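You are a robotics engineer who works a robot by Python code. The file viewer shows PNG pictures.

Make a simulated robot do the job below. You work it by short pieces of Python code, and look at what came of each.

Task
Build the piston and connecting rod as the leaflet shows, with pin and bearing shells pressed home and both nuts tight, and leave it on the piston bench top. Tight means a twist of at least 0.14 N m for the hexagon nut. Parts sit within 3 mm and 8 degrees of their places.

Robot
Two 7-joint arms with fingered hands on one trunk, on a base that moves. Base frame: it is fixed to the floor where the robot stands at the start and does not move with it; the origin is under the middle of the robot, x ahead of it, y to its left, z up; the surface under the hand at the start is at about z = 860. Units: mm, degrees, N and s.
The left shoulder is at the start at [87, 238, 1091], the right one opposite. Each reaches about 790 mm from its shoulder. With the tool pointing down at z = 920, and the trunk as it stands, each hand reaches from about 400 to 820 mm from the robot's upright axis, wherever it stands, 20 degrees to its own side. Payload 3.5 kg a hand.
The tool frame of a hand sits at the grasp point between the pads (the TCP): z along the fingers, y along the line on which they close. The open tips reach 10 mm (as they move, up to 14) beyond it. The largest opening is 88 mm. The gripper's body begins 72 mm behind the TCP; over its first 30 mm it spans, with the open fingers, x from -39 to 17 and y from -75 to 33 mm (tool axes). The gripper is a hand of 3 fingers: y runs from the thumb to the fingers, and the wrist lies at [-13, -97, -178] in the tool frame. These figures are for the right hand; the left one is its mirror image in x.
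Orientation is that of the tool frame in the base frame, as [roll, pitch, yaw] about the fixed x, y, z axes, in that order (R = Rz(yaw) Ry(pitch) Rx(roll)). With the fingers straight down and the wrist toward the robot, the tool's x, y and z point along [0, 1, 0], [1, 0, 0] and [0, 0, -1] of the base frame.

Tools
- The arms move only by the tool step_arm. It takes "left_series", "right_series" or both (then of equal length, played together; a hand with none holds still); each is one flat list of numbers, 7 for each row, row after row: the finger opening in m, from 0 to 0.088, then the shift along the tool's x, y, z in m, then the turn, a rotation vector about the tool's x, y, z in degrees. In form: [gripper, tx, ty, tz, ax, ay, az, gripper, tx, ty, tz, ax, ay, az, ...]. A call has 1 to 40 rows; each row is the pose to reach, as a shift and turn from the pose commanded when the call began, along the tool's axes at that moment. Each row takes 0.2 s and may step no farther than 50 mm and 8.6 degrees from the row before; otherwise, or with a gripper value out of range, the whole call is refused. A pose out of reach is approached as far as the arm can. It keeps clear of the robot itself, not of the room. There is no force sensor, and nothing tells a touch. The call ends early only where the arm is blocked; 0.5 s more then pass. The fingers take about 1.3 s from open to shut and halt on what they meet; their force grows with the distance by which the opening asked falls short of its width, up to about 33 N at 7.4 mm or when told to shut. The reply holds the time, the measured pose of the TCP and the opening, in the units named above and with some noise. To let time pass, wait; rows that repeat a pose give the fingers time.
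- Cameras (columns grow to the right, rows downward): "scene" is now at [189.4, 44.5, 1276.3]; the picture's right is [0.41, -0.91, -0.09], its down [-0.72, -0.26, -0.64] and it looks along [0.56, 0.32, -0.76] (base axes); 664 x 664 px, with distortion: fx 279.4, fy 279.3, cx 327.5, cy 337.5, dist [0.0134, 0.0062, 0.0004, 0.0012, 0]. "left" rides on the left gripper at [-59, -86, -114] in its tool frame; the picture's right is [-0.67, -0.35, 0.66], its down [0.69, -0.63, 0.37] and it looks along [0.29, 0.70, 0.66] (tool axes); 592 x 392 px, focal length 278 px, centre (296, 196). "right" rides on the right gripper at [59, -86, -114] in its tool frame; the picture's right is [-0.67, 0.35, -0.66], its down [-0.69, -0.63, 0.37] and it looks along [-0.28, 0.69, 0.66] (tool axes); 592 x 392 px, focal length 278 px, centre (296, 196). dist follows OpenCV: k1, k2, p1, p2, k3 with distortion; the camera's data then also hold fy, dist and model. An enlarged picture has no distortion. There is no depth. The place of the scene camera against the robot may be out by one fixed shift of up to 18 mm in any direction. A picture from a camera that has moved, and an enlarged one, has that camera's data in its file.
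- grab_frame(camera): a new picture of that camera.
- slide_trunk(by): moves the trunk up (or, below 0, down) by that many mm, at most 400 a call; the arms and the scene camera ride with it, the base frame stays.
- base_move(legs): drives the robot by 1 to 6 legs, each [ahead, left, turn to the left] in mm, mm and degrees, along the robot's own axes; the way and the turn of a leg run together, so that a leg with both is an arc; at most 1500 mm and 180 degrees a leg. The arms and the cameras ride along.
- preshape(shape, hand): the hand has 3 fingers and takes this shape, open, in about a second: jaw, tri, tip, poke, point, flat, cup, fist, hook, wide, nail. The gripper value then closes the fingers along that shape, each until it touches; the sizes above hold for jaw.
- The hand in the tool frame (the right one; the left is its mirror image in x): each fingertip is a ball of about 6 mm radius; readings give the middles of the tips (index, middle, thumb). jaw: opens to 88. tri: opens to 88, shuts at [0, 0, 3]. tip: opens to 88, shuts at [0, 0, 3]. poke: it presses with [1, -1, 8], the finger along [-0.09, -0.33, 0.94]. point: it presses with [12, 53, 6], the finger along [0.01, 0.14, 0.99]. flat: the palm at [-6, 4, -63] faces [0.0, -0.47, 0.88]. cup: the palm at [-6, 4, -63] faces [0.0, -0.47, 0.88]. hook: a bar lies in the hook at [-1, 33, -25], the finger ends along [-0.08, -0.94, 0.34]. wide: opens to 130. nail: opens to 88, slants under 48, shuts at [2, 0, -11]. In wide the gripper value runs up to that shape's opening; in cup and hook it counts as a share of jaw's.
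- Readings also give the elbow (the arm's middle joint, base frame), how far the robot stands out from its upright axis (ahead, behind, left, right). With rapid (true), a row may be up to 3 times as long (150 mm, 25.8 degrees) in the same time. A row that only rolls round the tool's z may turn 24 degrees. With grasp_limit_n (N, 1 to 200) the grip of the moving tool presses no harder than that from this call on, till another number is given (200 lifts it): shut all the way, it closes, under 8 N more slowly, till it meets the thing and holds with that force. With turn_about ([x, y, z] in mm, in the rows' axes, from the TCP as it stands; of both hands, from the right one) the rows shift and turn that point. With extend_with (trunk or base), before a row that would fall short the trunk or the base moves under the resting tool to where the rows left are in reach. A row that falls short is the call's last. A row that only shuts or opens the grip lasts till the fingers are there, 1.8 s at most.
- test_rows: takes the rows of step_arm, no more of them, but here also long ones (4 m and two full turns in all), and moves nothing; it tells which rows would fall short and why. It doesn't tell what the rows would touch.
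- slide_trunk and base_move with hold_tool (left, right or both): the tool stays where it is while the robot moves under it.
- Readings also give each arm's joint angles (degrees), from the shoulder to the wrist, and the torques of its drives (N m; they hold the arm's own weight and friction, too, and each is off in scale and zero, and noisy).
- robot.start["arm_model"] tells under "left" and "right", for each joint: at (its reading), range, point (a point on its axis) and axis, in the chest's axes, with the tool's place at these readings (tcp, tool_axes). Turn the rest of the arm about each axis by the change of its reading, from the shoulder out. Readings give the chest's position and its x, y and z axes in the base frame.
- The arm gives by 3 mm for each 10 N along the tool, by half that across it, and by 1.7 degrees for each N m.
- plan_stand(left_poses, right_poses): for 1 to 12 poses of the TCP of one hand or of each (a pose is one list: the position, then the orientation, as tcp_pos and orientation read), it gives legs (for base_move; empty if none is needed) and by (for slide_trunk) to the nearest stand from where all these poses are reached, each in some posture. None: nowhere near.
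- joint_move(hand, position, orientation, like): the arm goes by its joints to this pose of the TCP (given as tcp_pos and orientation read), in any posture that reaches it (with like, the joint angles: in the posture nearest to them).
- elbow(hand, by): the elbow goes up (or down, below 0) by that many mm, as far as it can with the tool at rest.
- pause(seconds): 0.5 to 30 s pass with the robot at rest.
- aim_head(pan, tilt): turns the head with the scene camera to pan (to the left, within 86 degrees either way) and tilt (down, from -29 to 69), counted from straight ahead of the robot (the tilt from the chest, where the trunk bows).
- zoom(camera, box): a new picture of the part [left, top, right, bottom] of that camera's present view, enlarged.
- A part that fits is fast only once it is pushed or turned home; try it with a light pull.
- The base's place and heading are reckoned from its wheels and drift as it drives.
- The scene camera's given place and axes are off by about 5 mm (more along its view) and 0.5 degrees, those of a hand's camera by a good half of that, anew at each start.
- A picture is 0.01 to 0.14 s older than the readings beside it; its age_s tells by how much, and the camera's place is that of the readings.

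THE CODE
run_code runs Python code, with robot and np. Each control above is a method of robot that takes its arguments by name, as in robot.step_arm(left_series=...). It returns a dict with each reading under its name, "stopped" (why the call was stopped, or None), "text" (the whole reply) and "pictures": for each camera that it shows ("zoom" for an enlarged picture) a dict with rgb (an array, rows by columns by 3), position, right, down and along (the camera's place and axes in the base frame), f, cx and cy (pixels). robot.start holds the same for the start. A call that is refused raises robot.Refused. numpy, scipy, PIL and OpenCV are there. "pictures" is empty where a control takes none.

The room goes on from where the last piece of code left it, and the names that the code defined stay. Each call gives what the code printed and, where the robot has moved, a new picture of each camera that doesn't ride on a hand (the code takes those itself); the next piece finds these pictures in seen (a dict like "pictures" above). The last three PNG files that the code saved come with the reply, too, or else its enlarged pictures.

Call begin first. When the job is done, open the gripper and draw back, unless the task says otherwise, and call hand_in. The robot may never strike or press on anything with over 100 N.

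Request:
begin()

```text
The code runs in /workdir/runs/start0.
t: 0.0
left_tcp_pos: [452.1, 349.3, 1096.6]
left_orientation: [-179.9, 0.1, 90.1]
left_opening: 87.5
left_shape: jaw
left_fingertips: [[-4.6, 48.8, 1.4], [10.0, 49.9, 3.4], [-0.3, -49.9, 0.8]]
left_joint angles: [47.5, 109.8, -8.5, 119.5, 122.4, -87.5, 66.1]
left_joint torques: [3.83, 8.37, 5.15, -1.9, -0.2, 0.28, 0.2]
left_elbow: [121.2, 519.2, 1202.7]
right_tcp_pos: [467.9, -0.9, 1124.1]
right_orientation: [-180.0, -0.1, 89.9]
right_opening: 87.7
right_shape: jaw
right_fingertips: [[5.5, 48.7, 2.0], [-8.7, 49.6, 3.6], [0.2, -50.3, 1.6]]
right_joint angles: [153.7, 47.4, -105.7, 106.6, -100.6, 79.9, -116.5]
right_joint torques: [9.24, 3.41, 4.02, -3.69, -0.29, -0.03, 0.01]
right_elbow: [265.8, -282.5, 1357.5]
trunk travel left (down, up): [-175.0, 280.0]
robot x, y, heading: [-4.4, -4.1, -0.1]
stands out: [532.0, 230.0, 594.0, 340.0]
chest position: [34.6, 1.3, 1093.6]
chest axes: [[0.9782, -0.0003, -0.2078], [0.0, 1.0, -0.0014], [0.2078, 0.0013, 0.9782]]
head pan, tilt: [24.6, 38.8]
at 0 s; pictures: scene
```

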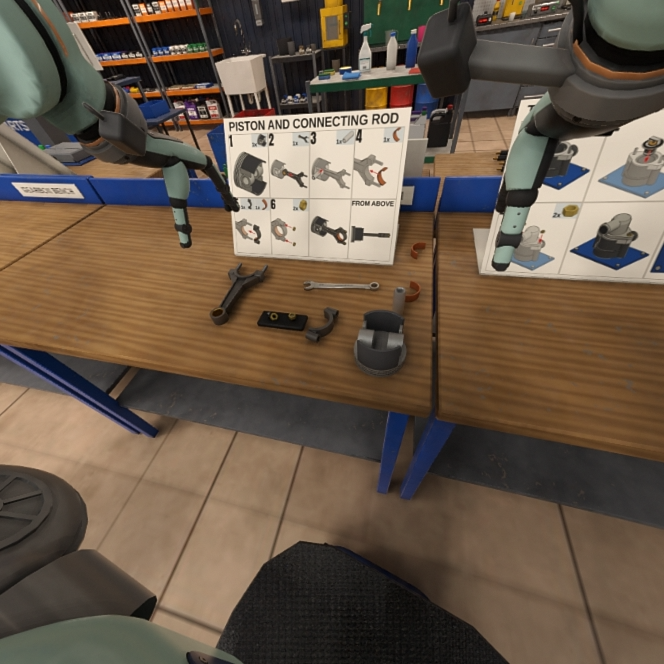

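```python
from PIL import Image
import json
def save(p,name):
    Image.fromarray(np.asarray(p['rgb']).astype(np.uint8)).save(name)
print(robot.start.keys())
print(robot.start['arm_model'])
r=robot.zoom(camera='scene',box=[220,100,420,300]); save(r['pictures']['zoom'],'a.png')
print({k:v for k,v in r['pictures']['zoom'].items() if k!='rgb'}, r['pictures']['zoom']['rgb'].shape)
r=robot.zoom(camera='scene',box=[195,190,445,440]); save(r['pictures']['zoom'],'b.png')
```

```text
dict_keys(['stopped', 'text', 't', 'left_tcp_pos', 'left_orientation', 'left_opening', 'left_shape', 'left_fingertips', 'left_joint angles', 'left_joint torques', 'left_elbow', 'right_tcp_pos', 'right_orientation', 'right_opening', 'right_shape', 'right_fingertips', 'right_joint angles', 'right_joint torques', 'right_elbow', 'trunk travel left (down, up)', 'robot x, y, heading', 'stands out', 'chest position', 'chest axes', 'head pan, tilt', 'pictures', 'arm_model'])
{'left': {'at': [47.47, 109.82, -8.53, 119.55, 122.36, -87.48, 66.08], 'range': [[-66.0, 170.0], [-23.0, 147.0], [-147.0, 147.0], [2.0, 144.0], [-164.0, 164.0], [-164.0, 164.0], [-172.0, 172.0]], 'point': [[36.5, 171.5, 0.9], [51.2, 237.0, 7.2], [48.0, 322.4, 36.7], [63.0, 516.3, 122.8], [136.5, 480.6, 173.0], [271.1, 359.6, 244.0], [312.7, 359.7, 208.0]], 'axis': [[0.0011, -0.9549, -0.2968], [0.674, -0.2185, 0.7057], [0.035, -0.9447, -0.326], [0.6298, 0.2741, -0.7268], [-0.6923, 0.6224, -0.3652], [-0.8958, -0.352, -0.2713], [-0.7559, -0.0018, 0.6547]], 'slides': [False, False, False, False, False, False, False], 'tcp': [403.1, 347.3, 90.5], 'tool_axes': [[-0.0014, 1.0, 0.0012], [0.9778, 0.0011, 0.2097], [0.2097, 0.0014, -0.9778]]}, 'right': {'at': [153.75, 47.43, -105.68, 106.64, -100.6, 79.9, -116.48], 'range': [[-66.0, 170.0], [-23.0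, 147.0], [-147.0, 147.0], [2.0, 144.0], [-164.0, 164.0], [-164.0, 164.0], [-172.0, 172.0]], 'point': [[36.6, -174.5, 0.5], [45.3, -230.8, 36.5], [79.6, -253.6, 116.9], [172.8, -281.4, 306.1], [217.2, -196.6, 313.0], [281.0, -17.1, 274.3], [322.6, -16.9, 238.3]], 'axis': [[-0.0006, -0.9557, 0.2943], [0.8981, -0.1299, -0.4201], [0.3796, -0.2532, 0.8898], [-0.8047, 0.3841, 0.4526], [0.3286, 0.9232, -0.1993], [-0.1283, 0.3906, -0.9116], [0.7566, 0.003, -0.6539]], 'slides': [False, False, False, False, False, False, False], 'tcp': [413.2, -3.7, 120.9], 'tool_axes': [[0.0003, 1.0, 0.0049], [0.9775, -0.0013, 0.2107], [0.2108, 0.0048, -0.9775]]}}
{'position': array([ 189.4,   44.5, 1276.3]), 'right': array([ 0.4076, -0.9092, -0.0854]), 'down': array([-0.7196, -0.2622, -0.643 ]), 'along': array([ 0.5622,  0.3235, -0.7611]), 'f': 929.2, 'cx': 357.0, 'cy': 784.7, 'age_s': 0.055} (664, 664, 3)
at 0 s; pictures: a.png, b.png
```

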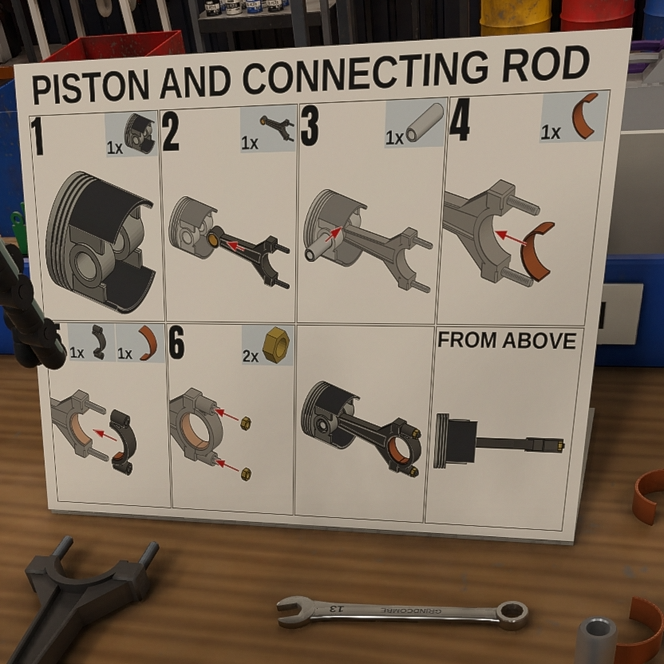

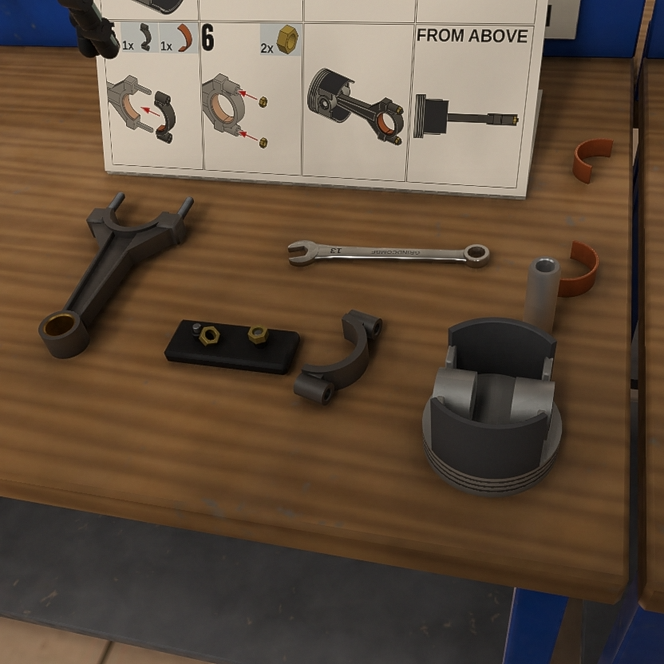

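```python
r=robot.zoom(camera='scene',box=[225,115,320,210]); save(r['pictures']['zoom'],'a.png')
r=robot.zoom(camera='scene',box=[305,112,405,212]); save(r['pictures']['zoom'],'b.png')
r=robot.zoom(camera='scene',box=[225,180,320,275]); save(r['pictures']['zoom'],'c.png')
```

```text
at 0 s; pictures: a.png, b.png, c.png
```

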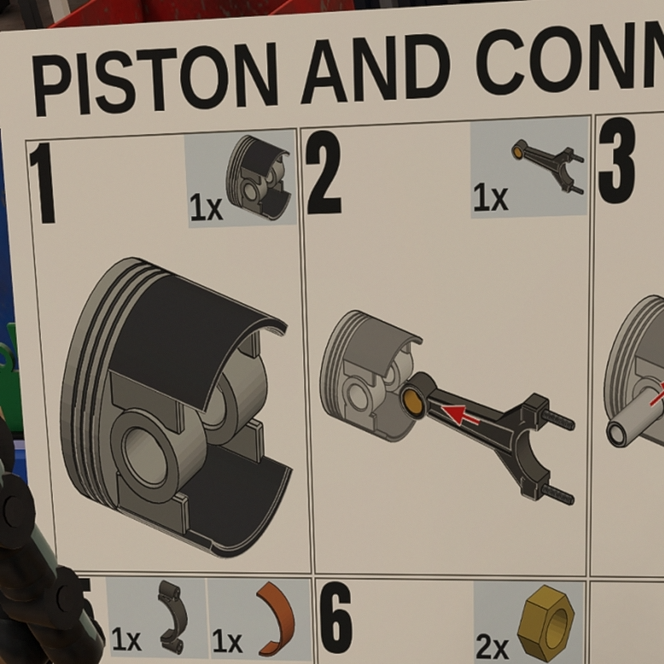

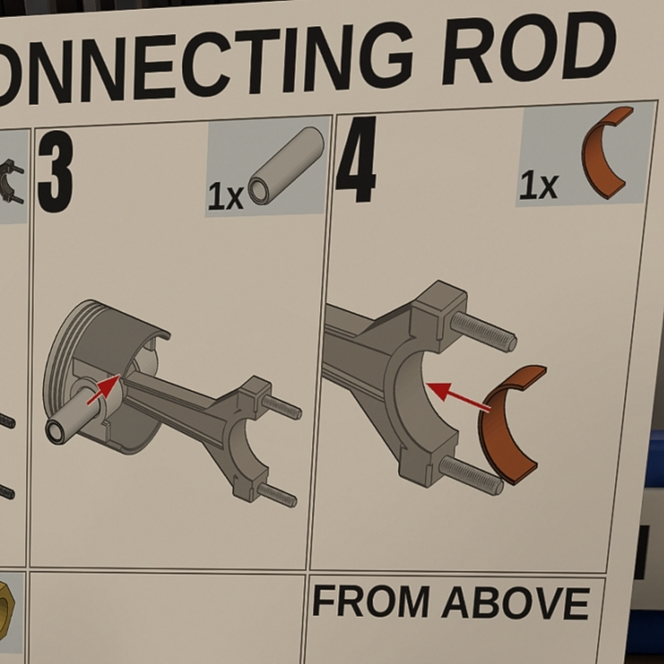

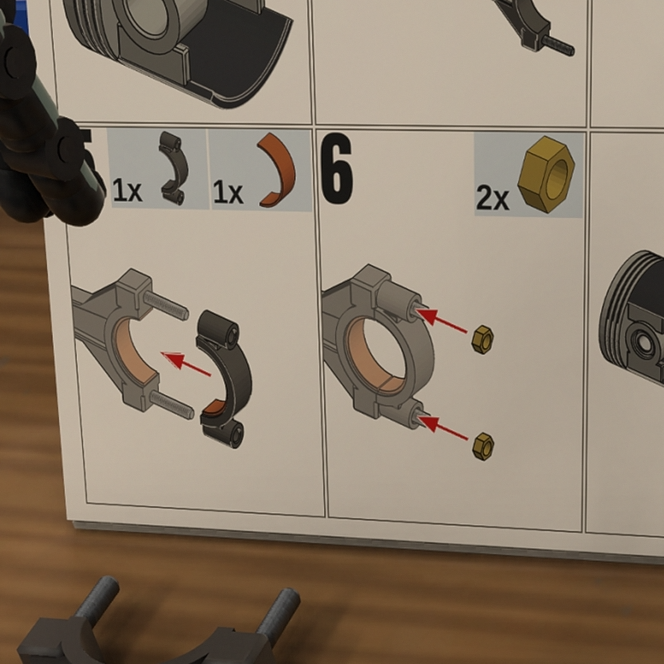

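```python
r=robot.zoom(camera='scene',box=[302,180,402,280]); save(r['pictures']['zoom'],'a.png')
r=robot.zoom(camera='scene',box=[245,265,345,365]); save(r['pictures']['zoom'],'b.png')
r=robot.zoom(camera='scene',box=[330,270,440,380]); save(r['pictures']['zoom'],'c.png')
```

```text
at 0 s; pictures: a.png, b.png, c.png
```

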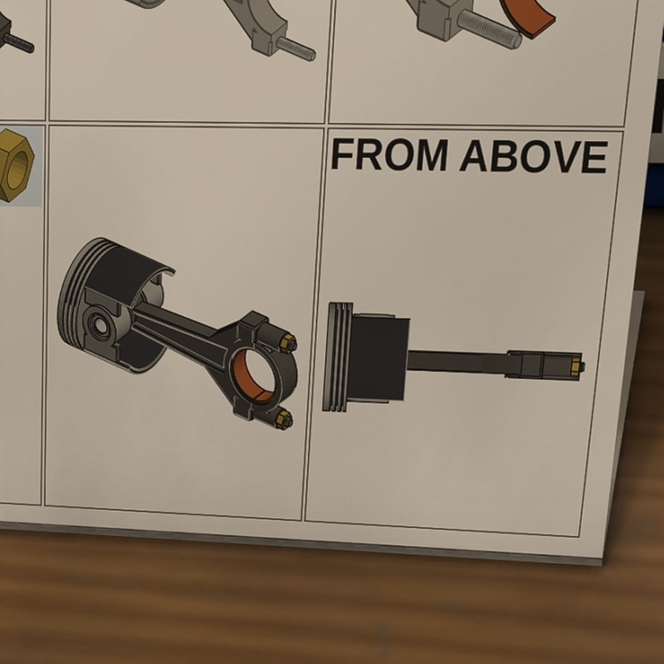

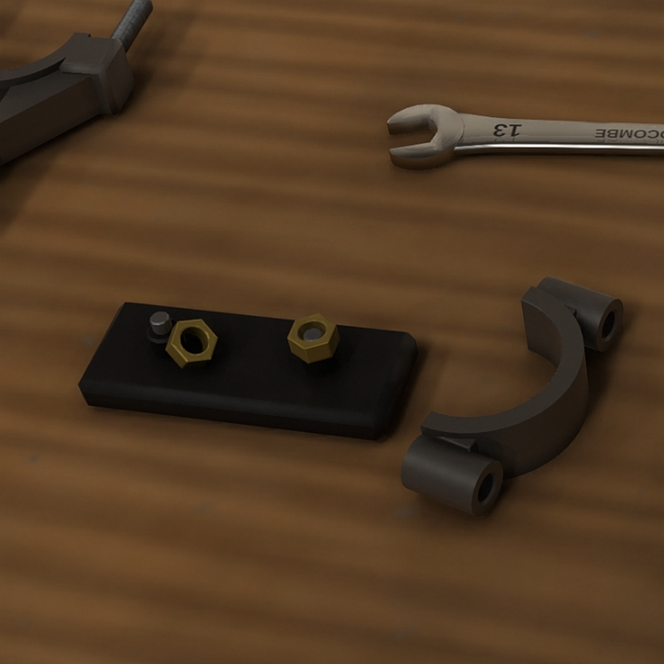

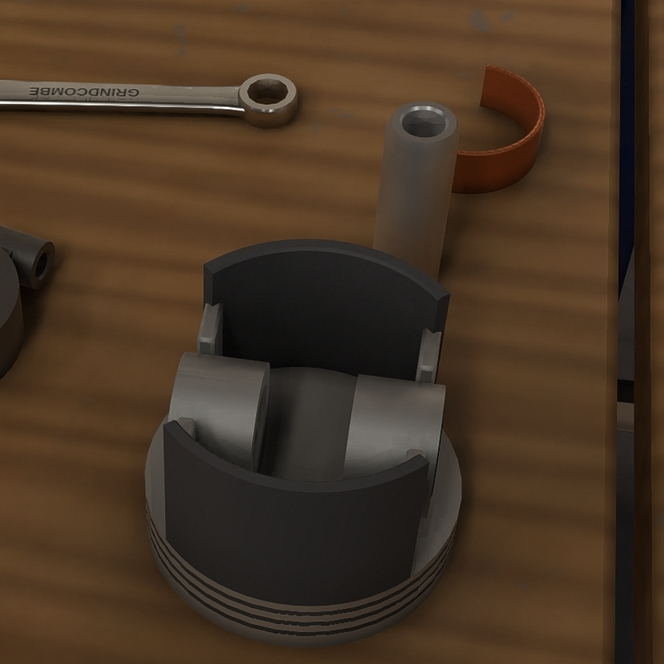

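```python
import cv2, time
from scipy.spatial.transform import Rotation as Rot
np.set_printoptions(precision=1,suppress=True,linewidth=160)
def ray(p,u,v):
    if 'dist' in p and p.get('dist') is not None:
        K=np.array([[p['f'],0,p['cx']],[0,p.get('fy',p['f']),p['cy']],[0,0,1.]])
        x,y=cv2.undistortPoints(np.array([[[u,v]]],float),K,np.array(p['dist'],float))[0,0]
    else:
        x=(u-p['cx'])/p['f']; y=(v-p['cy'])/p['f']
    d=np.array(p['along'])+x*np.array(p['right'])+y*np.array(p['down'])
    return np.array(p['position'],float), d/np.linalg.norm(d)
def onz(p,u,v,z):
    o,d=ray(p,u,v); return o+d*(z-o[2])/d[2]
def proj(p,X):
    X=np.atleast_2d(np.array(X,float))-np.array(p['position'])
    c=np.stack([X@np.array(p['right']),X@np.array(p['down']),X@np.array(p['along'])],1)
    if 'dist' in p and p.get('dist') is not None:
        K=np.array([[p['f'],0,p['cx']],[0,p.get('fy',p['f']),p['cy']],[0,0,1.]])
        return cv2.projectPoints(c,np.zeros(3),np.zeros(3),K,np.array(p['dist'],float))[0][:,0]
    return np.stack([p['cx']+p['f']*c[:,0]/c[:,2],p['cy']+p['f']*c[:,1]/c[:,2]],1)
def tri(obs):
    A=np.zeros((3,3));b=np.zeros(3)
    for p,u,v in obs:
        o,d=ray(p,u,v);M=np.eye(3)-np.outer(d,d);A+=M;b+=M@o
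    X=np.linalg.solve(A,b)
    return X,[np.round(np.linalg.norm(np.cross(X-ray(p,u,v)[0],ray(p,u,v)[1])),2) for p,u,v in obs]
S0=robot.start['pictures']['scene']
print({k:v for k,v in S0.items() if k!='rgb'})
for n,(u,v) in dict(piston=(381,355),pin=(398,318),sh1=(412,295),sh2=(418,250),cap=(325,325),holder=(282,320),small=(219,316),big=(248,276),sp1=(308,286),sp2=(376,287),leafL=(234,257),leafR=(393,265),edge1=(0,343),edge2=(430,415),edge3=(434,215)).items():
    print(n,onz(S0,u,v,860))
r=robot.grab_frame(camera='left'); L=r['pictures']['left']; save(L,'a.png')
print(r['text'])
r=robot.grab_frame(camera='right'); save(r['pictures']['right'],'b.png')
print({k:v for k,v in L.items() if k!='rgb'})
```

```text
{'position': array([ 189.4,   44.5, 1276.3]), 'right': array([ 0.4, -0.9, -0.1]), 'down': array([-0.7, -0.3, -0.6]), 'along': array([ 0.6,  0.3, -0.8]), 'f': 279.4, 'cx': 327.5, 'cy': 337.5, 'fy': 279.3, 'dist': array([0., 0., 0., 0., 0.]), 'model': 'radial', 'age_s': 0.055}
piston [492.4 112.3 860. ]
pin [592.9 108.1 860. ]
sh1 [669.3  98.3 860. ]
sh2 [839.8 123.9 860. ]
cap [525.6 239.9 860. ]
holder [507.9 331.9 860. ]
small [471.3 471.8 860. ]
big [612.2 491.9 860. ]
sp1 [625.2 329.2 860. ]
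sp2 [670.7 179.1 860. ]
leafL [670.7 578.9 860. ]
leafR [761.2 165.7 860. ]
edge1 [240.1 882.3 860. ]
edge2 [409.3   9.8 860. ]
edge3 [1025.7  120.5  860. ]
taken
{'position': array([ 365.5,  292.4, 1209.5]), 'right': array([-0.3, -0.7, -0.7]), 'down': array([-0.6,  0.7, -0.4]), 'along': array([ 0.7,  0.3, -0.7]), 'f': 278.1, 'cx': 296.0, 'cy': 196.0, 'age_s': 0.036}
at 0 s; pictures: a.png, b.png
```

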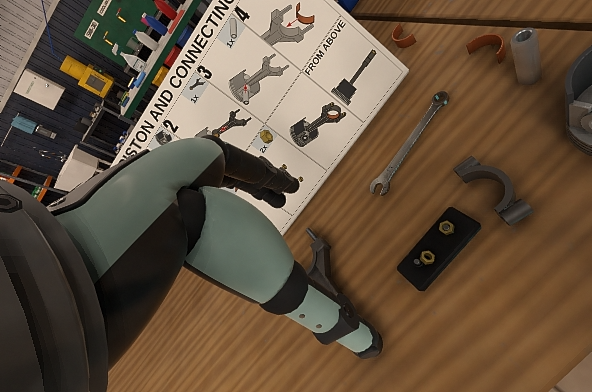

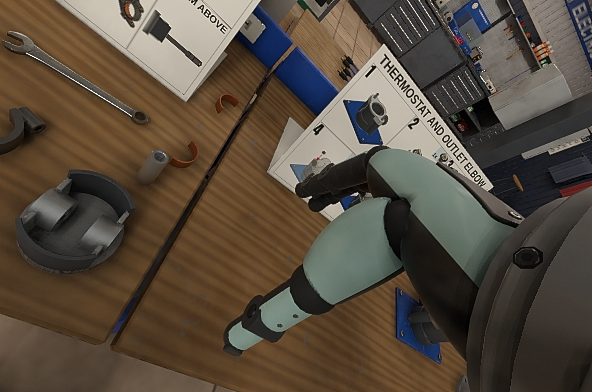

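```python
print([m for m in dir(robot) if not m.startswith('_')])
t0=time.time()
for i in range(4):
    r=robot.pause(seconds=0.5)
    print(r['left_tcp_pos'],r['left_orientation'],r['right_tcp_pos'],r['right_orientation'],r['left_joint angles'],r['right_joint torques'],r['robot x, y, heading'])
print(time.time()-t0)
print(r['text'])
np.set_printoptions(precision=3,suppress=True,linewidth=160)
for i in range(3):
    p=robot.grab_frame(camera='left')['pictures']['left']; print(p['position'],p['along'])
```

```text
['Refused', 'start']
[452.2, 349.0, 1096.5] [-179.9, 0.1, 90.1] [468.0, -1.0, 1124.0] [-179.9, -0.1, 89.9] [47.5, 109.6, -8.5, 119.5, 122.4, -87.8, 66.3] [9.62, 3.29, 4.04, -3.66, -0.24, 0.03, 0.02] [-4.4, -4.1, -0.1]
[452.1, 349.1, 1096.4] [-179.9, 0.1, 90.1] [468.0, -0.7, 1124.2] [-179.9, -0.1, 89.9] [47.5, 109.6, -8.5, 119.5, 122.4, -87.8, 66.3] [9.39, 3.58, 3.84, -3.84, -0.3, -0.04, 0.04] [-4.4, -4.1, -0.1]
[452.1, 349.1, 1096.4] [-179.9, 0.1, 90.1] [468.0, -0.7, 1124.2] [-179.9, -0.1, 89.9] [47.5, 109.6, -8.5, 119.5, 122.4, -87.8, 66.3] [9.23, 3.39, 3.93, -3.81, -0.29, -0.05, 0.02] [-4.4, -4.1, -0.1]
[452.1, 349.1, 1096.4] [-179.9, 0.1, 90.1] [468.0, -0.7, 1124.2] [-179.9, -0.1, 89.9] [47.5, 109.6, -8.5, 119.5, 122.4, -87.8, 66.3] [9.19, 3.46, 4.02, -3.88, -0.25, -0.04, 0.0] [-4.4, -4.1, -0.1]
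2.1875874996185303
t: 2.0
left_tcp_pos: [452.1, 349.1, 1096.4]
left_orientation: [-179.9, 0.1, 90.1]
left_opening: 87.5
left_shape: jaw
left_fingertips: [[-4.6, 48.8, 1.4], [10.0, 49.9, 3.4], [-0.3, -49.9, 0.8]]
left_joint angles: [47.5, 109.6, -8.5, 119.5, 122.4, -87.8, 66.3]
left_joint torques: [3.87, 8.27, 5.11, -1.8, -0.18, 0.26, 0.2]
left_elbow: [125.8, 518.9, 1201.5]
right_tcp_pos: [468.0, -0.7, 1124.2]
right_orientation: [-179.9, -0.1, 89.9]
right_opening: 87.7
right_shape: jaw
right_fingertips: [[5.5, 48.7, 2.0], [-8.7, 49.6, 3.6], [0.2, -50.3, 1.6]]
right_joint angles: [153.7, 47.3, -105.7, 106.5, -100.5, 80.0, -116.6]
right_joint torques: [9.19, 3.46, 4.02, -3.88, -0.25, -0.04, 0.0]
right_elbow: [269.2, -280.4, 1360.3]
trunk travel left (down, up): [-175.0, 280.0]
robot x, y, heading: [-4.4, -4.1, -0.1]
stands out: [532.0, 230.0, 594.0, 339.0]
chest position: [34.6, 1.3, 1093.6]
chest axes: [[0.9782, -0.0003, -0.2078], [0.0, 1.0, -0.0014], [0.2078, 0.0013, 0.9782]]
head pan, tilt: [24.6, 38.8]
[ 365.6  292.2 1209.4] [ 0.693  0.286 -0.662]
[ 365.6  292.2 1209.4] [ 0.693  0.286 -0.662]
[ 365.6  292.2 1209.4] [ 0.693  0.286 -0.662]
at 2 s; pictures: scene
```

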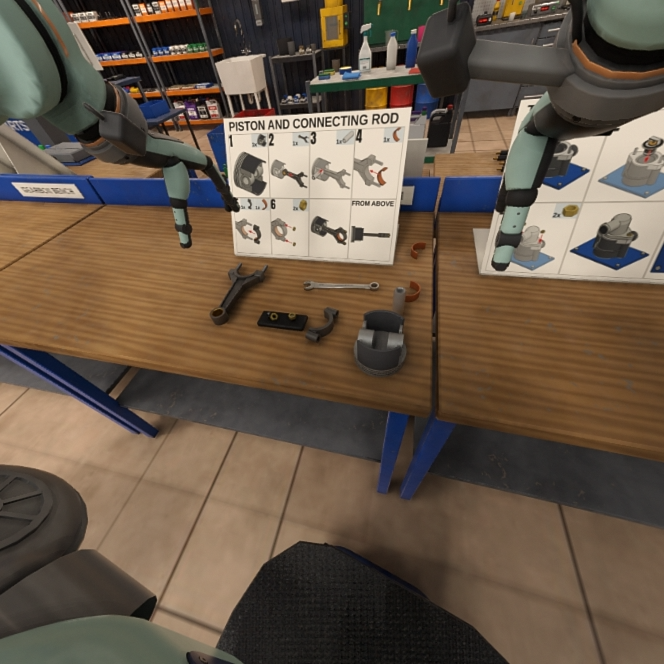

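```python
r=robot.aim_head(pan=75,tilt=55); print(r['pictures'].keys()); save(r['pictures']['scene'],'a.png')
r=robot.aim_head(pan=0,tilt=60); save(r['pictures']['scene'],'b.png')
r=robot.aim_head(pan=24.6,tilt=38.8)
```

```text
dict_keys([])
Traceback (most recent call last):
  File "code6", line 2, in <module>
    r=robot.aim_head(pan=75,tilt=55); print(r['pictures'].keys()); save(r['pictures']['scene'],'a.png')
                                                                        ~~~~~~~~~~~~~^^^^^^^^^
KeyError: 'scene'
at 4 s; pictures: scene
```

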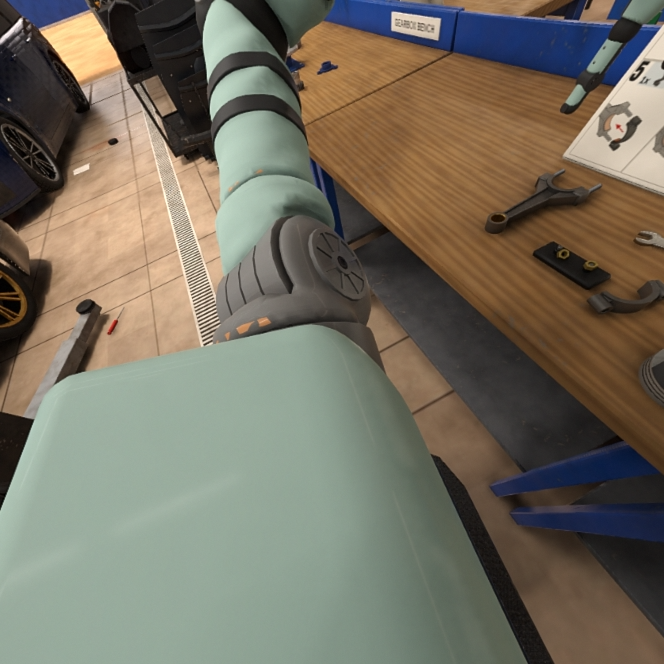

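```python
r=robot.base_move(legs=[[-20,240,0],[0,0,10.5]]); print(r['text'])
r=robot.aim_head(pan=0,tilt=42); print(r['head pan, tilt'])
```

```text
t: 6.5
left_tcp_pos: [364.1, 658.8, 1096.7]
left_orientation: [-179.8, 0.2, 100.3]
left_opening: 87.5
left_shape: jaw
left_fingertips: [[-4.6, 48.8, 1.4], [10.0, 49.9, 3.4], [-0.3, -49.9, 0.8]]
left_joint angles: [47.5, 109.6, -8.5, 119.5, 122.4, -87.7, 66.2]
left_joint torques: [4.43, 7.79, 5.17, -1.62, -0.26, 0.24, 0.24]
left_elbow: [9.9, 764.7, 1196.0]
right_tcp_pos: [443.2, 315.9, 1124.6]
right_orientation: [180.0, 0.0, 100.1]
right_opening: 87.8
right_shape: jaw
right_fingertips: [[5.5, 48.7, 2.0], [-8.7, 49.6, 3.6], [0.2, -50.3, 1.6]]
right_joint angles: [153.7, 47.3, -105.7, 106.5, -100.5, 80.0, -116.6]
right_joint torques: [9.39, 4.05, 3.86, -3.46, -0.37, -0.12, 0.07]
right_elbow: [293.3, 6.0, 1361.2]
trunk travel left (down, up): [-175.0, 280.0]
robot x, y, heading: [-18.8, 229.9, 10.4]
stands out: [532.0, 249.0, 595.0, 338.0]
chest position: [14.5, 241.0, 1094.5]
chest axes: [[0.9627, 0.1736, -0.2076], [-0.1779, 0.9841, -0.0021], [0.2039, 0.0389, 0.9782]]
head pan, tilt: [75.0, 54.9]
[0.1, 42.0]
at 8 s; pictures: scene
```

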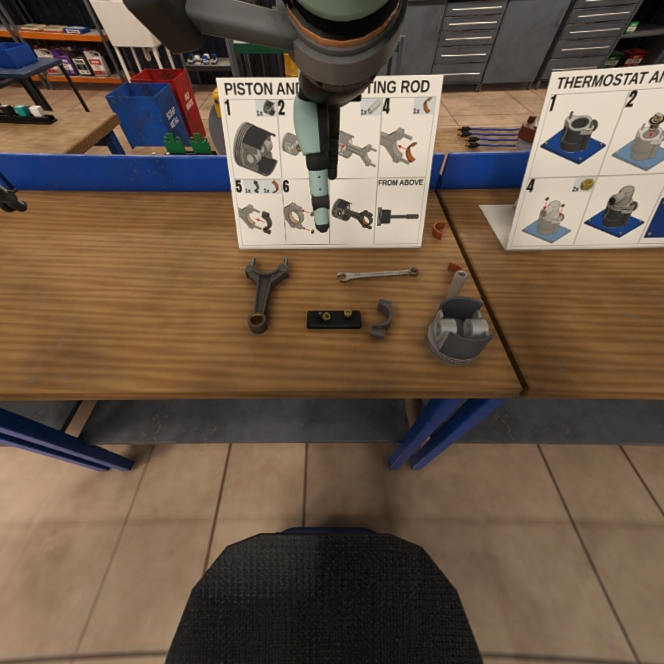

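```python
lib = r'''
import cv2, time, pickle
from PIL import Image, ImageDraw
from scipy.spatial.transform import Rotation as Rot
from scipy.optimize import least_squares
np.set_printoptions(precision=2,suppress=True,linewidth=170)
def Rx(a): return Rot.from_euler('x',a,degrees=True).as_matrix()
def Ry(a): return Rot.from_euler('y',a,degrees=True).as_matrix()
def Rz(a): return Rot.from_euler('z',a,degrees=True).as_matrix()
def RV(v): return Rot.from_rotvec(np.radians(np.array(v,float))).as_matrix()
def rv(R): return np.degrees(Rot.from_matrix(R).as_rotvec())
def A(*a): return np.array(a,float)
def unit(v): v=np.array(v,float); return v/np.linalg.norm(v)
W0=A(-18.8,229.9,0); WR=Rz(10.4)
def b2w(p): return WR.T@(np.array(p,float)-W0)
def w2b(p): return WR@np.array(p,float)+W0
DOWN=np.array([[0,1,0],[1,0,0],[0,0,-1.]]).T
def upd(r):
    global RD
    if 'left_tcp_pos' in r: RD=r
    return r
def pose(h,r=None):
    r=r or RD
    return b2w(r[h+'_tcp_pos']), WR.T@Rot.from_euler('xyz',r[h+'_orientation'],degrees=True).as_matrix()
def bpose(p,R): return list(map(float,w2b(p)))+list(map(float,Rot.from_matrix(WR@R).as_euler('xyz',degrees=True)))
def sync(h=None):
    for k in ([h] if h else ['left','right']): CMD[k]=pose(k)
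def wait(s=0.5): return upd(robot.pause(seconds=s))
def rows_for(h,wps,vmm,vdeg,start=None):
    p0,R0=start or CMD[h]; out=[]; p,R=p0,R0; g=GR[h]
    for (p1,R1,g1) in wps:
        p1=p if p1 is None else np.array(p1,float); R1=R if R1 is None else R1; g1=g if g1 is None else g1
        w=rv(R.T@R1); n=max(1,int(np.ceil(max(np.linalg.norm(p1-p)/vmm,np.linalg.norm(w)/vdeg)-1e-9)))
        for i in range(1,n+1):
            out.append((p+(p1-p)*i/n, R@RV(w*i/n), g1))
        p,R,g=p1,R1,g1
    return out
def flat(h,rows):
    p0,R0=CMD[h]; s=[]
    for p,R,g in rows: s+=[float(g)/1000]+list(map(float,R0.T@(p-p0)/1000))+list(map(float,rv(R0.T@R)))
    return s
def run_rows(d,quiet=False,**kw):
    n=max(len(v) for v in d.values())
    d={h:v+[v[-1]]*(n-len(v)) for h,v in d.items()}
    i=0
    while i<n:
        j=min(n,i+40)
        while j>i+1 and any(np.linalg.norm(rv(CMD[h][1].T@x[1]))>170 for h,v in d.items() for x in v[i:j]): j-=1
        r=upd(robot.step_arm(**{h+'_series':flat(h,v[i:j]) for h,v in d.items()},**kw))
        for h,v in d.items(): CMD[h]=(v[j-1][0],v[j-1][1]); GR[h]=v[j-1][2]
        if r['stopped']:
            print('STOPPED',r['stopped']); 
            for h in d: sync(h)
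            break
        i=j
    if not quiet:
        for h in d: st(h)
    return r
def path(h,wps,vmm=30,vdeg=7,quiet=False,**kw): return run_rows({h:rows_for(h,wps,vmm,vdeg)},quiet,**kw)
def move(h,p=None,R=None,g=None,**kw): return path(h,[(p,R,g)],**kw)
def rel(h,d,**kw): return move(h,CMD[h][0]+np.array(d,float),**kw)
def grip(h,g,**kw): return move(h,g=g,**kw)
def err(h):
    p,R=pose(h); return p-CMD[h][0], rv(R@CMD[h][1].T)
def st(h):
    p,R=pose(h); e,w=err(h)
    print(h,'p',p,'z',R[:,2],'y',R[:,1],'open',RD[h+'_opening'],'err',e,w,'q',RD[h+'_joint angles'])
def test(h,wps,start=None):
    rows=rows_for(h,wps,200,45)
    r=robot.test_rows(**{h+'_series':flat(h,rows)}); return r['text']
def jmove(h,p,R,like=None):
    b=bpose(p,R); kw={} if like is None else {'like':list(map(float,like))}
    r=upd(robot.joint_move(hand=h,position=b[:3],orientation=b[3:],**kw))
    if r['stopped']: print('STOPPED',r['stopped']); sync(h)
    else: CMD[h]=(np.array(p,float),R)
    st(h); return r
def shape(h,s):
    r=upd(robot.preshape(shape=s,hand=h)); GR[h]=130 if s=='wide' else 88
    if r['stopped']: print('STOPPED',r['stopped'])
    return r
def conv(p,cam):
    q=dict(p); q['cam']=cam
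    C=b2w(p['position']); M=WR.T@np.array([p['right'],p['down'],p['along']],float).T
    u,_,vt=np.linalg.svd(M); M=u@vt
    q['C0']=C; q['M0']=M
    return fix(q)
def fix(q):
    c=CAL[q['cam']]
    q['position']=q['C0']+q['M0']@c[:3]; M=q['M0']@RV(c[3:6])
    q['right'],q['down'],q['along']=M[:,0],M[:,1],M[:,2]
    return q
def grab(cam): return conv(robot.grab_frame(camera=cam)['pictures'][cam],cam)
def zoom(cam,box): return conv(robot.zoom(camera=cam,box=[float(b) for b in box])['pictures']['zoom'],cam)
def zat(cam,X,half=60,P=None):
    P=P or grab(cam); u,v=proj(P,X)[0]; H,Wd=P['rgb'].shape[:2]
    hx=half*Wd/H; hy=half
    u=min(max(u,hx),Wd-hx); v=min(max(v,hy),H-hy)
    return zoom(cam,[u-hx,v-hy,u+hx,v+hy])
def show(p,name,pts=None,lines=None,sc=1,gam=1.0,crop=None,grid=0):
    im=np.asarray(p['rgb']).astype(np.uint8)
    if gam!=1: im=(255*(im/255.)**gam).astype(np.uint8)
    x0=y0=0
    if crop: x0,y0=crop[:2]; im=im[crop[1]:crop[3],crop[0]:crop[2]]
    im=cv2.resize(im,None,fx=sc,fy=sc,interpolation=cv2.INTER_CUBIC) if sc!=1 else im.copy()
    T=lambda uv:(np.array(uv)-[x0,y0]+.5)*sc-.5
    if grid:
        for x in range((x0//grid+1)*grid,x0+int(im.shape[1]/sc),grid):
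            a=int(T([x,0])[0]); cv2.line(im,(a,0),(a,8),(255,255,0),1); cv2.putText(im,str(x),(a-12,20),0,0.35,(255,255,0),1)
        for y in range((y0//grid+1)*grid,y0+int(im.shape[0]/sc),grid):
            a=int(T([0,y])[1]); cv2.line(im,(0,a),(8,a),(255,255,0),1); cv2.putText(im,str(y),(10,a+4),0,0.35,(255,255,0),1)
    if pts is not None:
        for uv in proj(p,pts):
            cv2.drawMarker(im,tuple(int(round(a)) for a in T(uv)),(0,255,0),cv2.MARKER_CROSS,9,1)
    for i,l in enumerate(lines or []):
        uv=np.round(T(proj(p,l))*16).astype(np.int32)
        cv2.polylines(im,[uv],False,[(0,255,0),(255,0,255),(0,255,255),(255,255,0)][i%4],1,cv2.LINE_AA,4)
    Image.fromarray(im).save(name)
def circle(c,n,r,a0=0,a1=360,e1=None):
    n=unit(n)
    if e1 is None: e1=np.cross(n,[0,0,1.]) if abs(n[2])<.9 else A(1,0,0)
    e1=unit(e1-n*(e1@n)); e2=np.cross(n,e1); t=np.radians(np.linspace(a0,a1,60))[:,None]
    return np.array(c,float)+r*(np.cos(t)*e1+np.sin(t)*e2)
def onplane(p,u,v,c,n):
    o,d=ray(p,u,v); return o+d*((np.array(c)-o)@n)/(d@n)
'''
open('lib.py','w').write(lib); exec(lib)
CAL={k:np.zeros(6) for k in ['left','right','scene']}
CMD={}; GR={'left':88,'right':88}
wait(); sync(); st('left'); st('right')
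S1=grab('scene'); print(S1['position'])
for n,(u,v) in dict(piston=(458,344),sh2=(438,232),cap=(381,322),holder=(334,320),small=(258,326),big=(267,270),sp1=(341,277),sp2=(413,272),leafL=(238,249),leafR=(422,247),edge1=(0,399),edge2=(524,393),edge3=(437,192),base=(332,530)).items():
    print(n,onz(S1,u,v,860))
print(tri([(S1,220,79),(conv(S0,'scene'),224,118)]),tri([(S1,443,75),(conv(S0,'scene'),408,108)]),tri([(S1,422,247),(conv(S0,'scene'),393,265)]))
```

```text
left p [ 452.72  353.89 1096.1 ] z [-0. -0. -1.] y [ 1. -0. -0.] open 87.5 err [0. 0. 0.] [0. 0. 0.] q [47.5, 109.6, -8.5, 119.5, 122.4, -87.8, 66.3]
right p [ 468.82    1.19 1124.4 ] z [-0.  0. -1.] y [ 1.   -0.01 -0.  ] open 87.8 err [0. 0. 0.] [0. 0. 0.] q [153.7, 47.3, -105.7, 106.5, -100.5, 80.0, -116.6]
[ 195.21    4.43 1269.6 ]
piston [ 478.28 -227.89  860.  ]
sh2 [ 816.12 -270.69  860.  ]
cap [528.72 -97.32 860.  ]
holder [533.68  -8.76 860.  ]
small [519.26 133.35 860.  ]
big [675.88 136.24 860.  ]
sp1 [653.32 -25.56 860.  ]
sp2 [ 668.9  -182.69  860.  ]
leafL [749.51 213.43 860.  ]
leafR [ 756.5  -219.48  860.  ]
edge1 [377.25 503.98 860.  ]
edge2 [ 384.82 -304.51  860.  ]
edge3 [1011.25 -312.39  860.  ]
base [206.89  -1.21 860.  ]
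(array([ 852.16,  191.52, 1134.32]), [np.float64(0.96), np.float64(0.96)]) (array([ 851.66, -195.59, 1137.66]), [np.float64(0.32), np.float64(0.32)]) (array([ 719.82, -204.95,  886.11]), [np.float64(0.53), np.float64(0.53)])
at 9 s; pictures: scene
```

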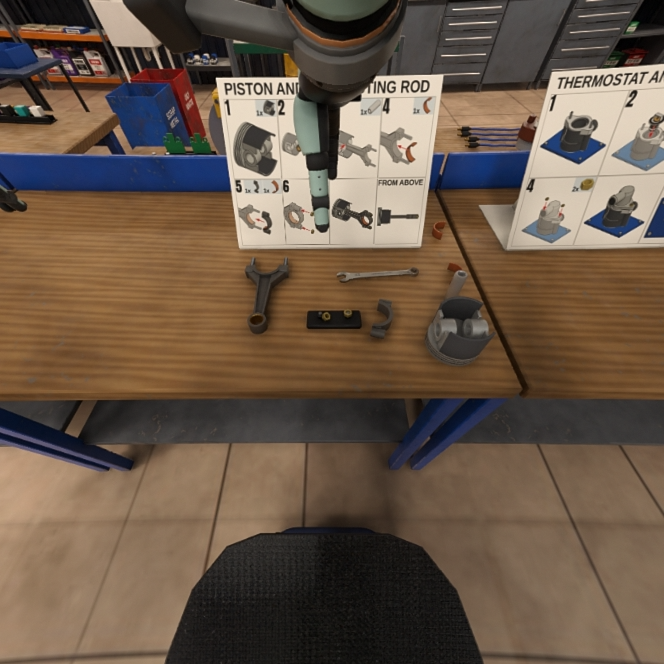

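```python
def ori(yaw=0,tilt=0,side=0): return Rz(yaw)@Ry(tilt)@Rx(side)@DOWN   # tilt>0: fingers point back toward robot
print(ori(0,20)[:,2])
print(test('right',[(A(450,-150,1050),ori(0,15),None),(A(430,-280,1030),ori(0,15),None)]))
SV={'left':[],'right':[],'scene':[]}
def survey(h,p,R):
    move(h,p,R); wait(0.5); P=grab(h); P['tool']=pose(h); SV[h].append(P); return P
ps=[survey('right',A(450,-150,1050),ori(0,15)),survey('right',A(430,-280,1030),ori(0,15)),survey('right',A(480,-330,1030),ori(35,10)),survey('right',A(520,-200,1030),ori(35,25))]
def mosaic(ps,name,n=2):
    ims=[np.asarray(p['rgb']).astype(np.uint8) if isinstance(p,dict) else p for p in ps]
    H=max(i.shape[0] for i in ims); Wd=max(i.shape[1] for i in ims)
    out=np.zeros((H*((len(ims)+n-1)//n),Wd*n,3),np.uint8)
    for k,i in enumerate(ims): out[k//n*H:k//n*H+i.shape[0],k%n*Wd:k%n*Wd+i.shape[1]]=i
    Image.fromarray(out).save(name)
mosaic(ps,'a.png')
```

```text
[-0.34  0.   -0.94]
every row is in reach
right fingertips at the last pose, as now bent (base frame): [[499.0, 45.0, 1017.0], [503.0, 31.0, 1016.0], [407.0, 22.0, 1044.0]]
right p [ 449.43 -150.4  1052.4 ] z [-0.26  0.   -0.97] y [ 0.97  0.   -0.26] open 87.8 err [-0.57 -0.4   2.4 ] [ 0.2 -0.2 -0. ] q [145.4, 72.3, -112.8, 120.4, -98.1, 78.4, -132.2]
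right p [ 429.49 -280.13 1032.7 ] z [-0.26  0.   -0.97] y [ 0.97  0.   -0.26] open 87.8 err [-0.51 -0.13  2.7 ] [ 0.2 -0.1 -0. ] q [147.7, 97.6, -121.8, 126.4, -105.9, 83.0, -151.7]
right p [ 449.85 -301.56 1031.7 ] z [-0.22 -0.05 -0.97] y [ 0.94  0.26 -0.22] open 87.8 err [-30.15  28.44   1.7 ] [ -0.91   2.9  -19.78] q [155.7, 97.7, -134.5, 119.5, -96.3, 72.6, -172.7]
right p [ 511.78 -223.97 1029.5 ] z [-0.39 -0.09 -0.92] y [ 0.89  0.23 -0.4 ] open 87.8 err [ -8.22 -23.97  -0.5 ] [  0.86  -1.15 -20.8 ] q [137.4, 73.0, -117.9, 100.7, -86.6, 77.7, -172.3]
at 17 s; pictures: scene, a.png
```

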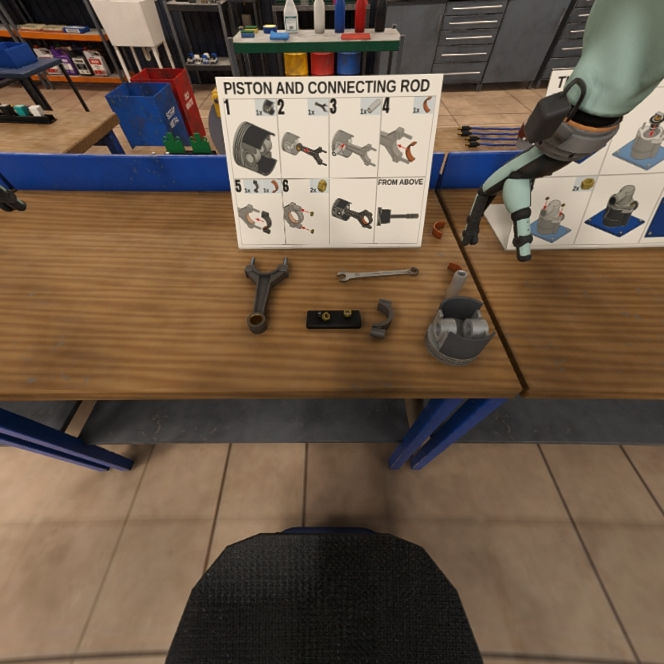

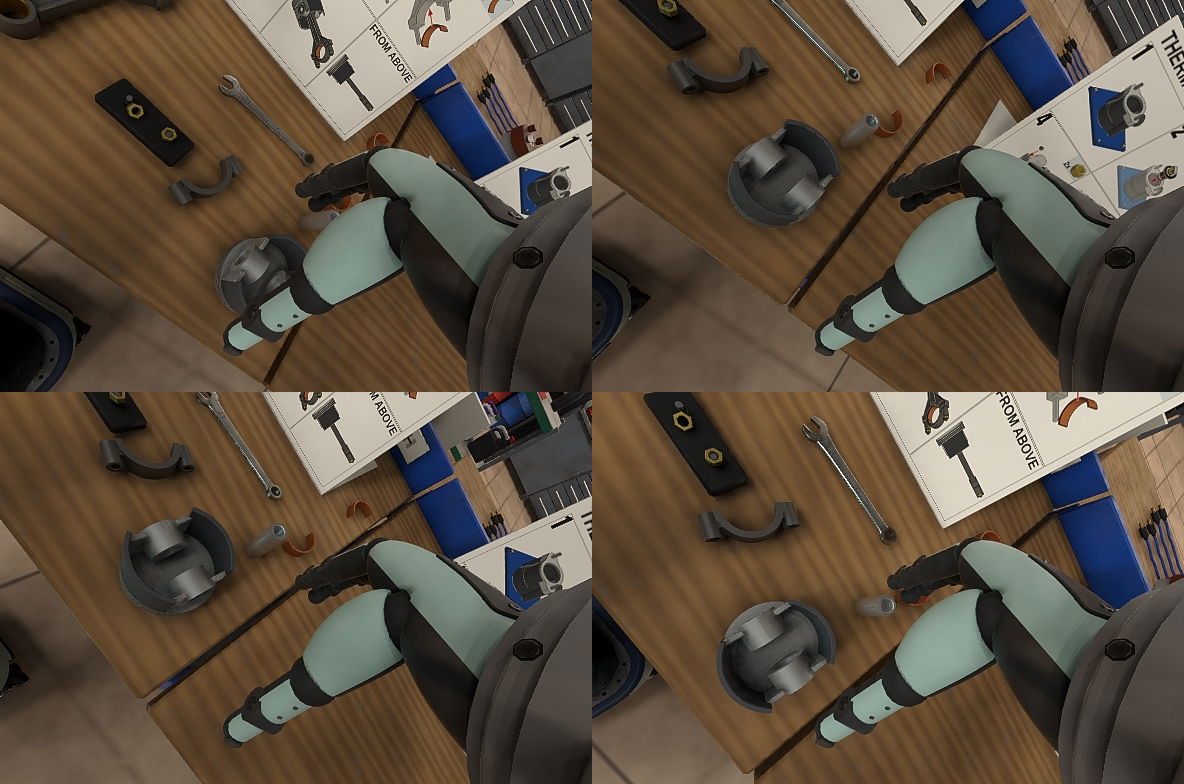

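```python
sync('right')
r=robot.step_arm(right_series=[0.088,0,0,0,0,0,-6]); print(r['text'][:900]); print(r.keys()); upd(r); sync('right')
lib2=r'''
AM=robot.start['arm_model']
def chest(r=None):
    r=r or RD
    M=WR.T@np.array(r['chest axes']).T
    return b2w(r['chest position']),M
def fk_c(h,q,full=False):
    m=AM[h]; R=np.eye(3); t=np.zeros(3); pts=[]; axs=[]
    for i in range(7):
        a=unit(m['axis'][i]); c=np.array(m['point'][i]); pts.append(R@c+t); axs.append(R@a)
        Ri=RV(a*(q[i]-m['at'][i])); t=t+R@(c-Ri@c); R=R@Ri
    p=R@np.array(m['tcp'])+t; Rt=R@np.array(m['tool_axes']).T
    return (p,Rt,np.array(pts),np.array(axs)) if full else (p,Rt)
def fk(h,q,ch=None,full=False):
    c,M=ch or chest(); p,R,pts,axs=fk_c(h,q,True)
    return (c+M@p,M@R,c+pts@M.T,axs@M.T) if full else (c+M@p,M@R)
def ik(h,p,R,q0,ch=None,it=60,mg=3):
    ch=ch or chest(); rg=np.array(AM[h]['range']); lo,hi=rg[:,0]+mg,rg[:,1]-mg; q=np.clip(np.array(q0,float),lo,hi)
    for k in range(it):
        pp,RR,pts,axs=fk(h,q,ch,True)
        e=np.r_[p-pp,200*np.radians(rv(R@RR.T))]
        if np.linalg.norm(e)<0.3: return q,True
        J=np.r_[np.cross(axs,pp-pts).T,200*axs.T]
        w=np.ones(7)
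        for _ in range(3):
            Jw=J*w; dq=w*np.degrees(Jw.T@np.linalg.solve(Jw@Jw.T+100*np.eye(6),e))
            bad=((q<=lo+1e-6)&(dq<0))|((q>=hi-1e-6)&(dq>0))
            if not bad.any(): break
            w[bad]=0
        m=np.abs(dq).max()
        if m>20: dq*=20/m
        q=np.clip(q+dq,lo,hi)
    return q,False
def margin(h,q):
    rg=np.array(AM[h]['range']); return np.minimum(q-rg[:,0],rg[:,1]-q).min()
def iks(h,p,R,n=40,ch=None,seed=0):
    rs=np.random.RandomState(seed); rg=np.array(AM[h]['range']); out=[]
    for i in range(n):
        q,ok=ik(h,np.array(p,float),R,rs.uniform(rg[:,0],rg[:,1]),ch)
        if ok: out.append(q)
    return sorted(out,key=lambda q:-margin(h,q))
def desc(h,q,ch=None):
    pts=fk(h,q,ch,True)[2]
    return 'q %s mg %.0f elbow %s wrist %s'%(np.round(q).astype(int).tolist(),margin(h,q),np.round(pts[3]).astype(int).tolist(),np.round(pts[5]).astype(int).tolist())
'''
open('lib2.py','w').write(lib2); exec(lib2)
for h in ['left','right']:
    p,R=fk(h,RD[h+'_joint angles']); print(p-pose(h)[0],rv(R@pose(h)[1].T),desc(h,np.array(RD[h+'_joint angles'])))
print(chest())
t=time.time()
for q in iks('right',A(520,-200,900),ori(0,0)): print(desc('right',q))
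print(time.time()-t)
```

```text
t: 17.5
left_tcp_pos: [363.1, 658.1, 1096.0]
left_orientation: [-179.8, 0.1, 100.3]
left_opening: 87.5
left_shape: jaw
left_fingertips: [[-4.6, 48.8, 1.4], [10.0, 49.9, 3.4], [-0.3, -49.9, 0.8]]
left_joint angles: [47.3, 109.5, -8.5, 119.6, 122.2, -87.5, 66.2]
left_joint torques: [4.06, 8.05, 5.13, -1.75, -0.16, 0.21, 0.21]
left_elbow: [11.0, 764.9, 1202.8]
right_tcp_pos: [525.5, 99.8, 1029.8]
right_orientation: [-156.6, -0.4, 114.6]
right_opening: 87.8
right_shape: jaw
right_fingertips: [[5.5, 48.7, 2.0], [-8.7, 49.6, 3.6], [0.2, -50.3, 1.6]]
right_joint angles: [134.7, 73.7, -114.6, 100.7, -88.8, 79.3, -172.2]
right_joint torques: [11.06, -0.49, 5.19, -2.23, 0.01, 0.03, -0.02]
right_elbow: [321.1, -129.8, 1270.8]
right hand out of reach, approached as far as the arm can: row 1 (row 1: joint 7 at its end (1 is at the shoulder); short by 1.0 mm and 6.0 degrees)
right joints allow a turn 
dict_keys(['stopped', 'text', 't', 'left_tcp_pos', 'left_orientation', 'left_opening', 'left_shape', 'left_fingertips', 'left_joint angles', 'left_joint torques', 'left_elbow', 'right_tcp_pos', 'right_orientation', 'right_opening', 'right_shape', 'right_fingertips', 'right_joint angles', 'right_joint torques', 'right_elbow', 'right hand out of reach, approached as far as the arm can', "right joints allow a turn about the tool's z of", 'trunk travel left (down, up)', 'robot x, y, heading', 'stands out', 'chest position', 'chest axes', 'head pan, tilt', 'pictures'])
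[-2.91 -2.88  3.1 ] [ 0.   -0.26 -0.05] q [47, 110, -8, 120, 122, -88, 66] mg 24 elbow [125, 520, 1201] wrist [353, 363, 1277]
[-3.46 -0.73  1.93] [-0.07 -0.12  0.07] q [135, 74, -115, 101, -89, 79, -172] mg -0 elbow [268, -418, 1272] wrist [494, -245, 1233]
(array([  35.48,    3.86, 1095.7 ]), array([[ 0.98,  0.  ,  0.21],
       [-0.  ,  1.  , -0.  ],
       [-0.21, -0.  ,  0.98]]))
q [50, 51, -26, 122, 80, -118, 93] mg 22 elbow [277, -429, 958] wrist [423, -213, 1078]
q [52, 53, -29, 122, 80, -116, 93] mg 22 elbow [278, -436, 970] wrist [423, -213, 1078]
q [62, 65, -44, 122, 80, -101, 96] mg 22 elbow [283, -460, 1034] wrist [423, -213, 1078]
q [43, 27, -7, 121, 146, 141, 154] mg 18 elbow [267, -340, 873] wrist [423, -213, 1078]
q [45, -8, 15, 121, 46, -147, 49] mg 15 elbow [254, -171, 849] wrist [423, -213, 1078]
q [46, -12, 19, 121, 40, -144, 42] mg 11 elbow [253, -150, 855] wrist [423, -213, 1078]
q [76, 72, -63, 123, -154, 88, -133] mg 10 elbow [287, -465, 1093] wrist [423, -213, 1078]
q [47, -13, 20, 121, 105, 143, 108] mg 10 elbow [253, -146, 856] wrist [423, -213, 1078]
q [47, -15, 21, 121, 36, -142, 38] mg 8 elbow [252, -137, 859] wrist [423, -213, 1078]
q [49, -18, 23, 121, 104, 140, 105] mg 5 elbow [252, -124, 865] wrist [423, -213, 1078]
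q [50, -20, 25, 122, 29, -138, 30] mg 3 elbow [251, -115, 869] wrist [423, -213, 1078]
q [50, -20, 25, 122, 29, -138, 30] mg 3 elbow [251, -115, 869] wrist [423, -213, 1078]
q [139, 60, -144, 122, -140, 41, -81] mg 3 elbow [300, -363, 1290] wrist [423, -213, 1078]
q [64, 66, -48, 122, -161, 99, -143] mg 3 elbow [284, -462, 1046] wrist [423, -213, 1078]
q [64, 66, -48, 122, -161, 99, -143] mg 3 elbow [284, -462, 1046] wrist [423, -213, 1078]
q [64, 66, -48, 122, -161, 99, -143] mg 3 elbow [284, -462, 1046] wrist [423, -213, 1078]
q [64, 66, -48, 122, -161, 99, -143] mg 3 elbow [284, -462, 1046] wrist [423, -213, 1078]
1.7621073722839355
at 18 s; pictures: scene
```

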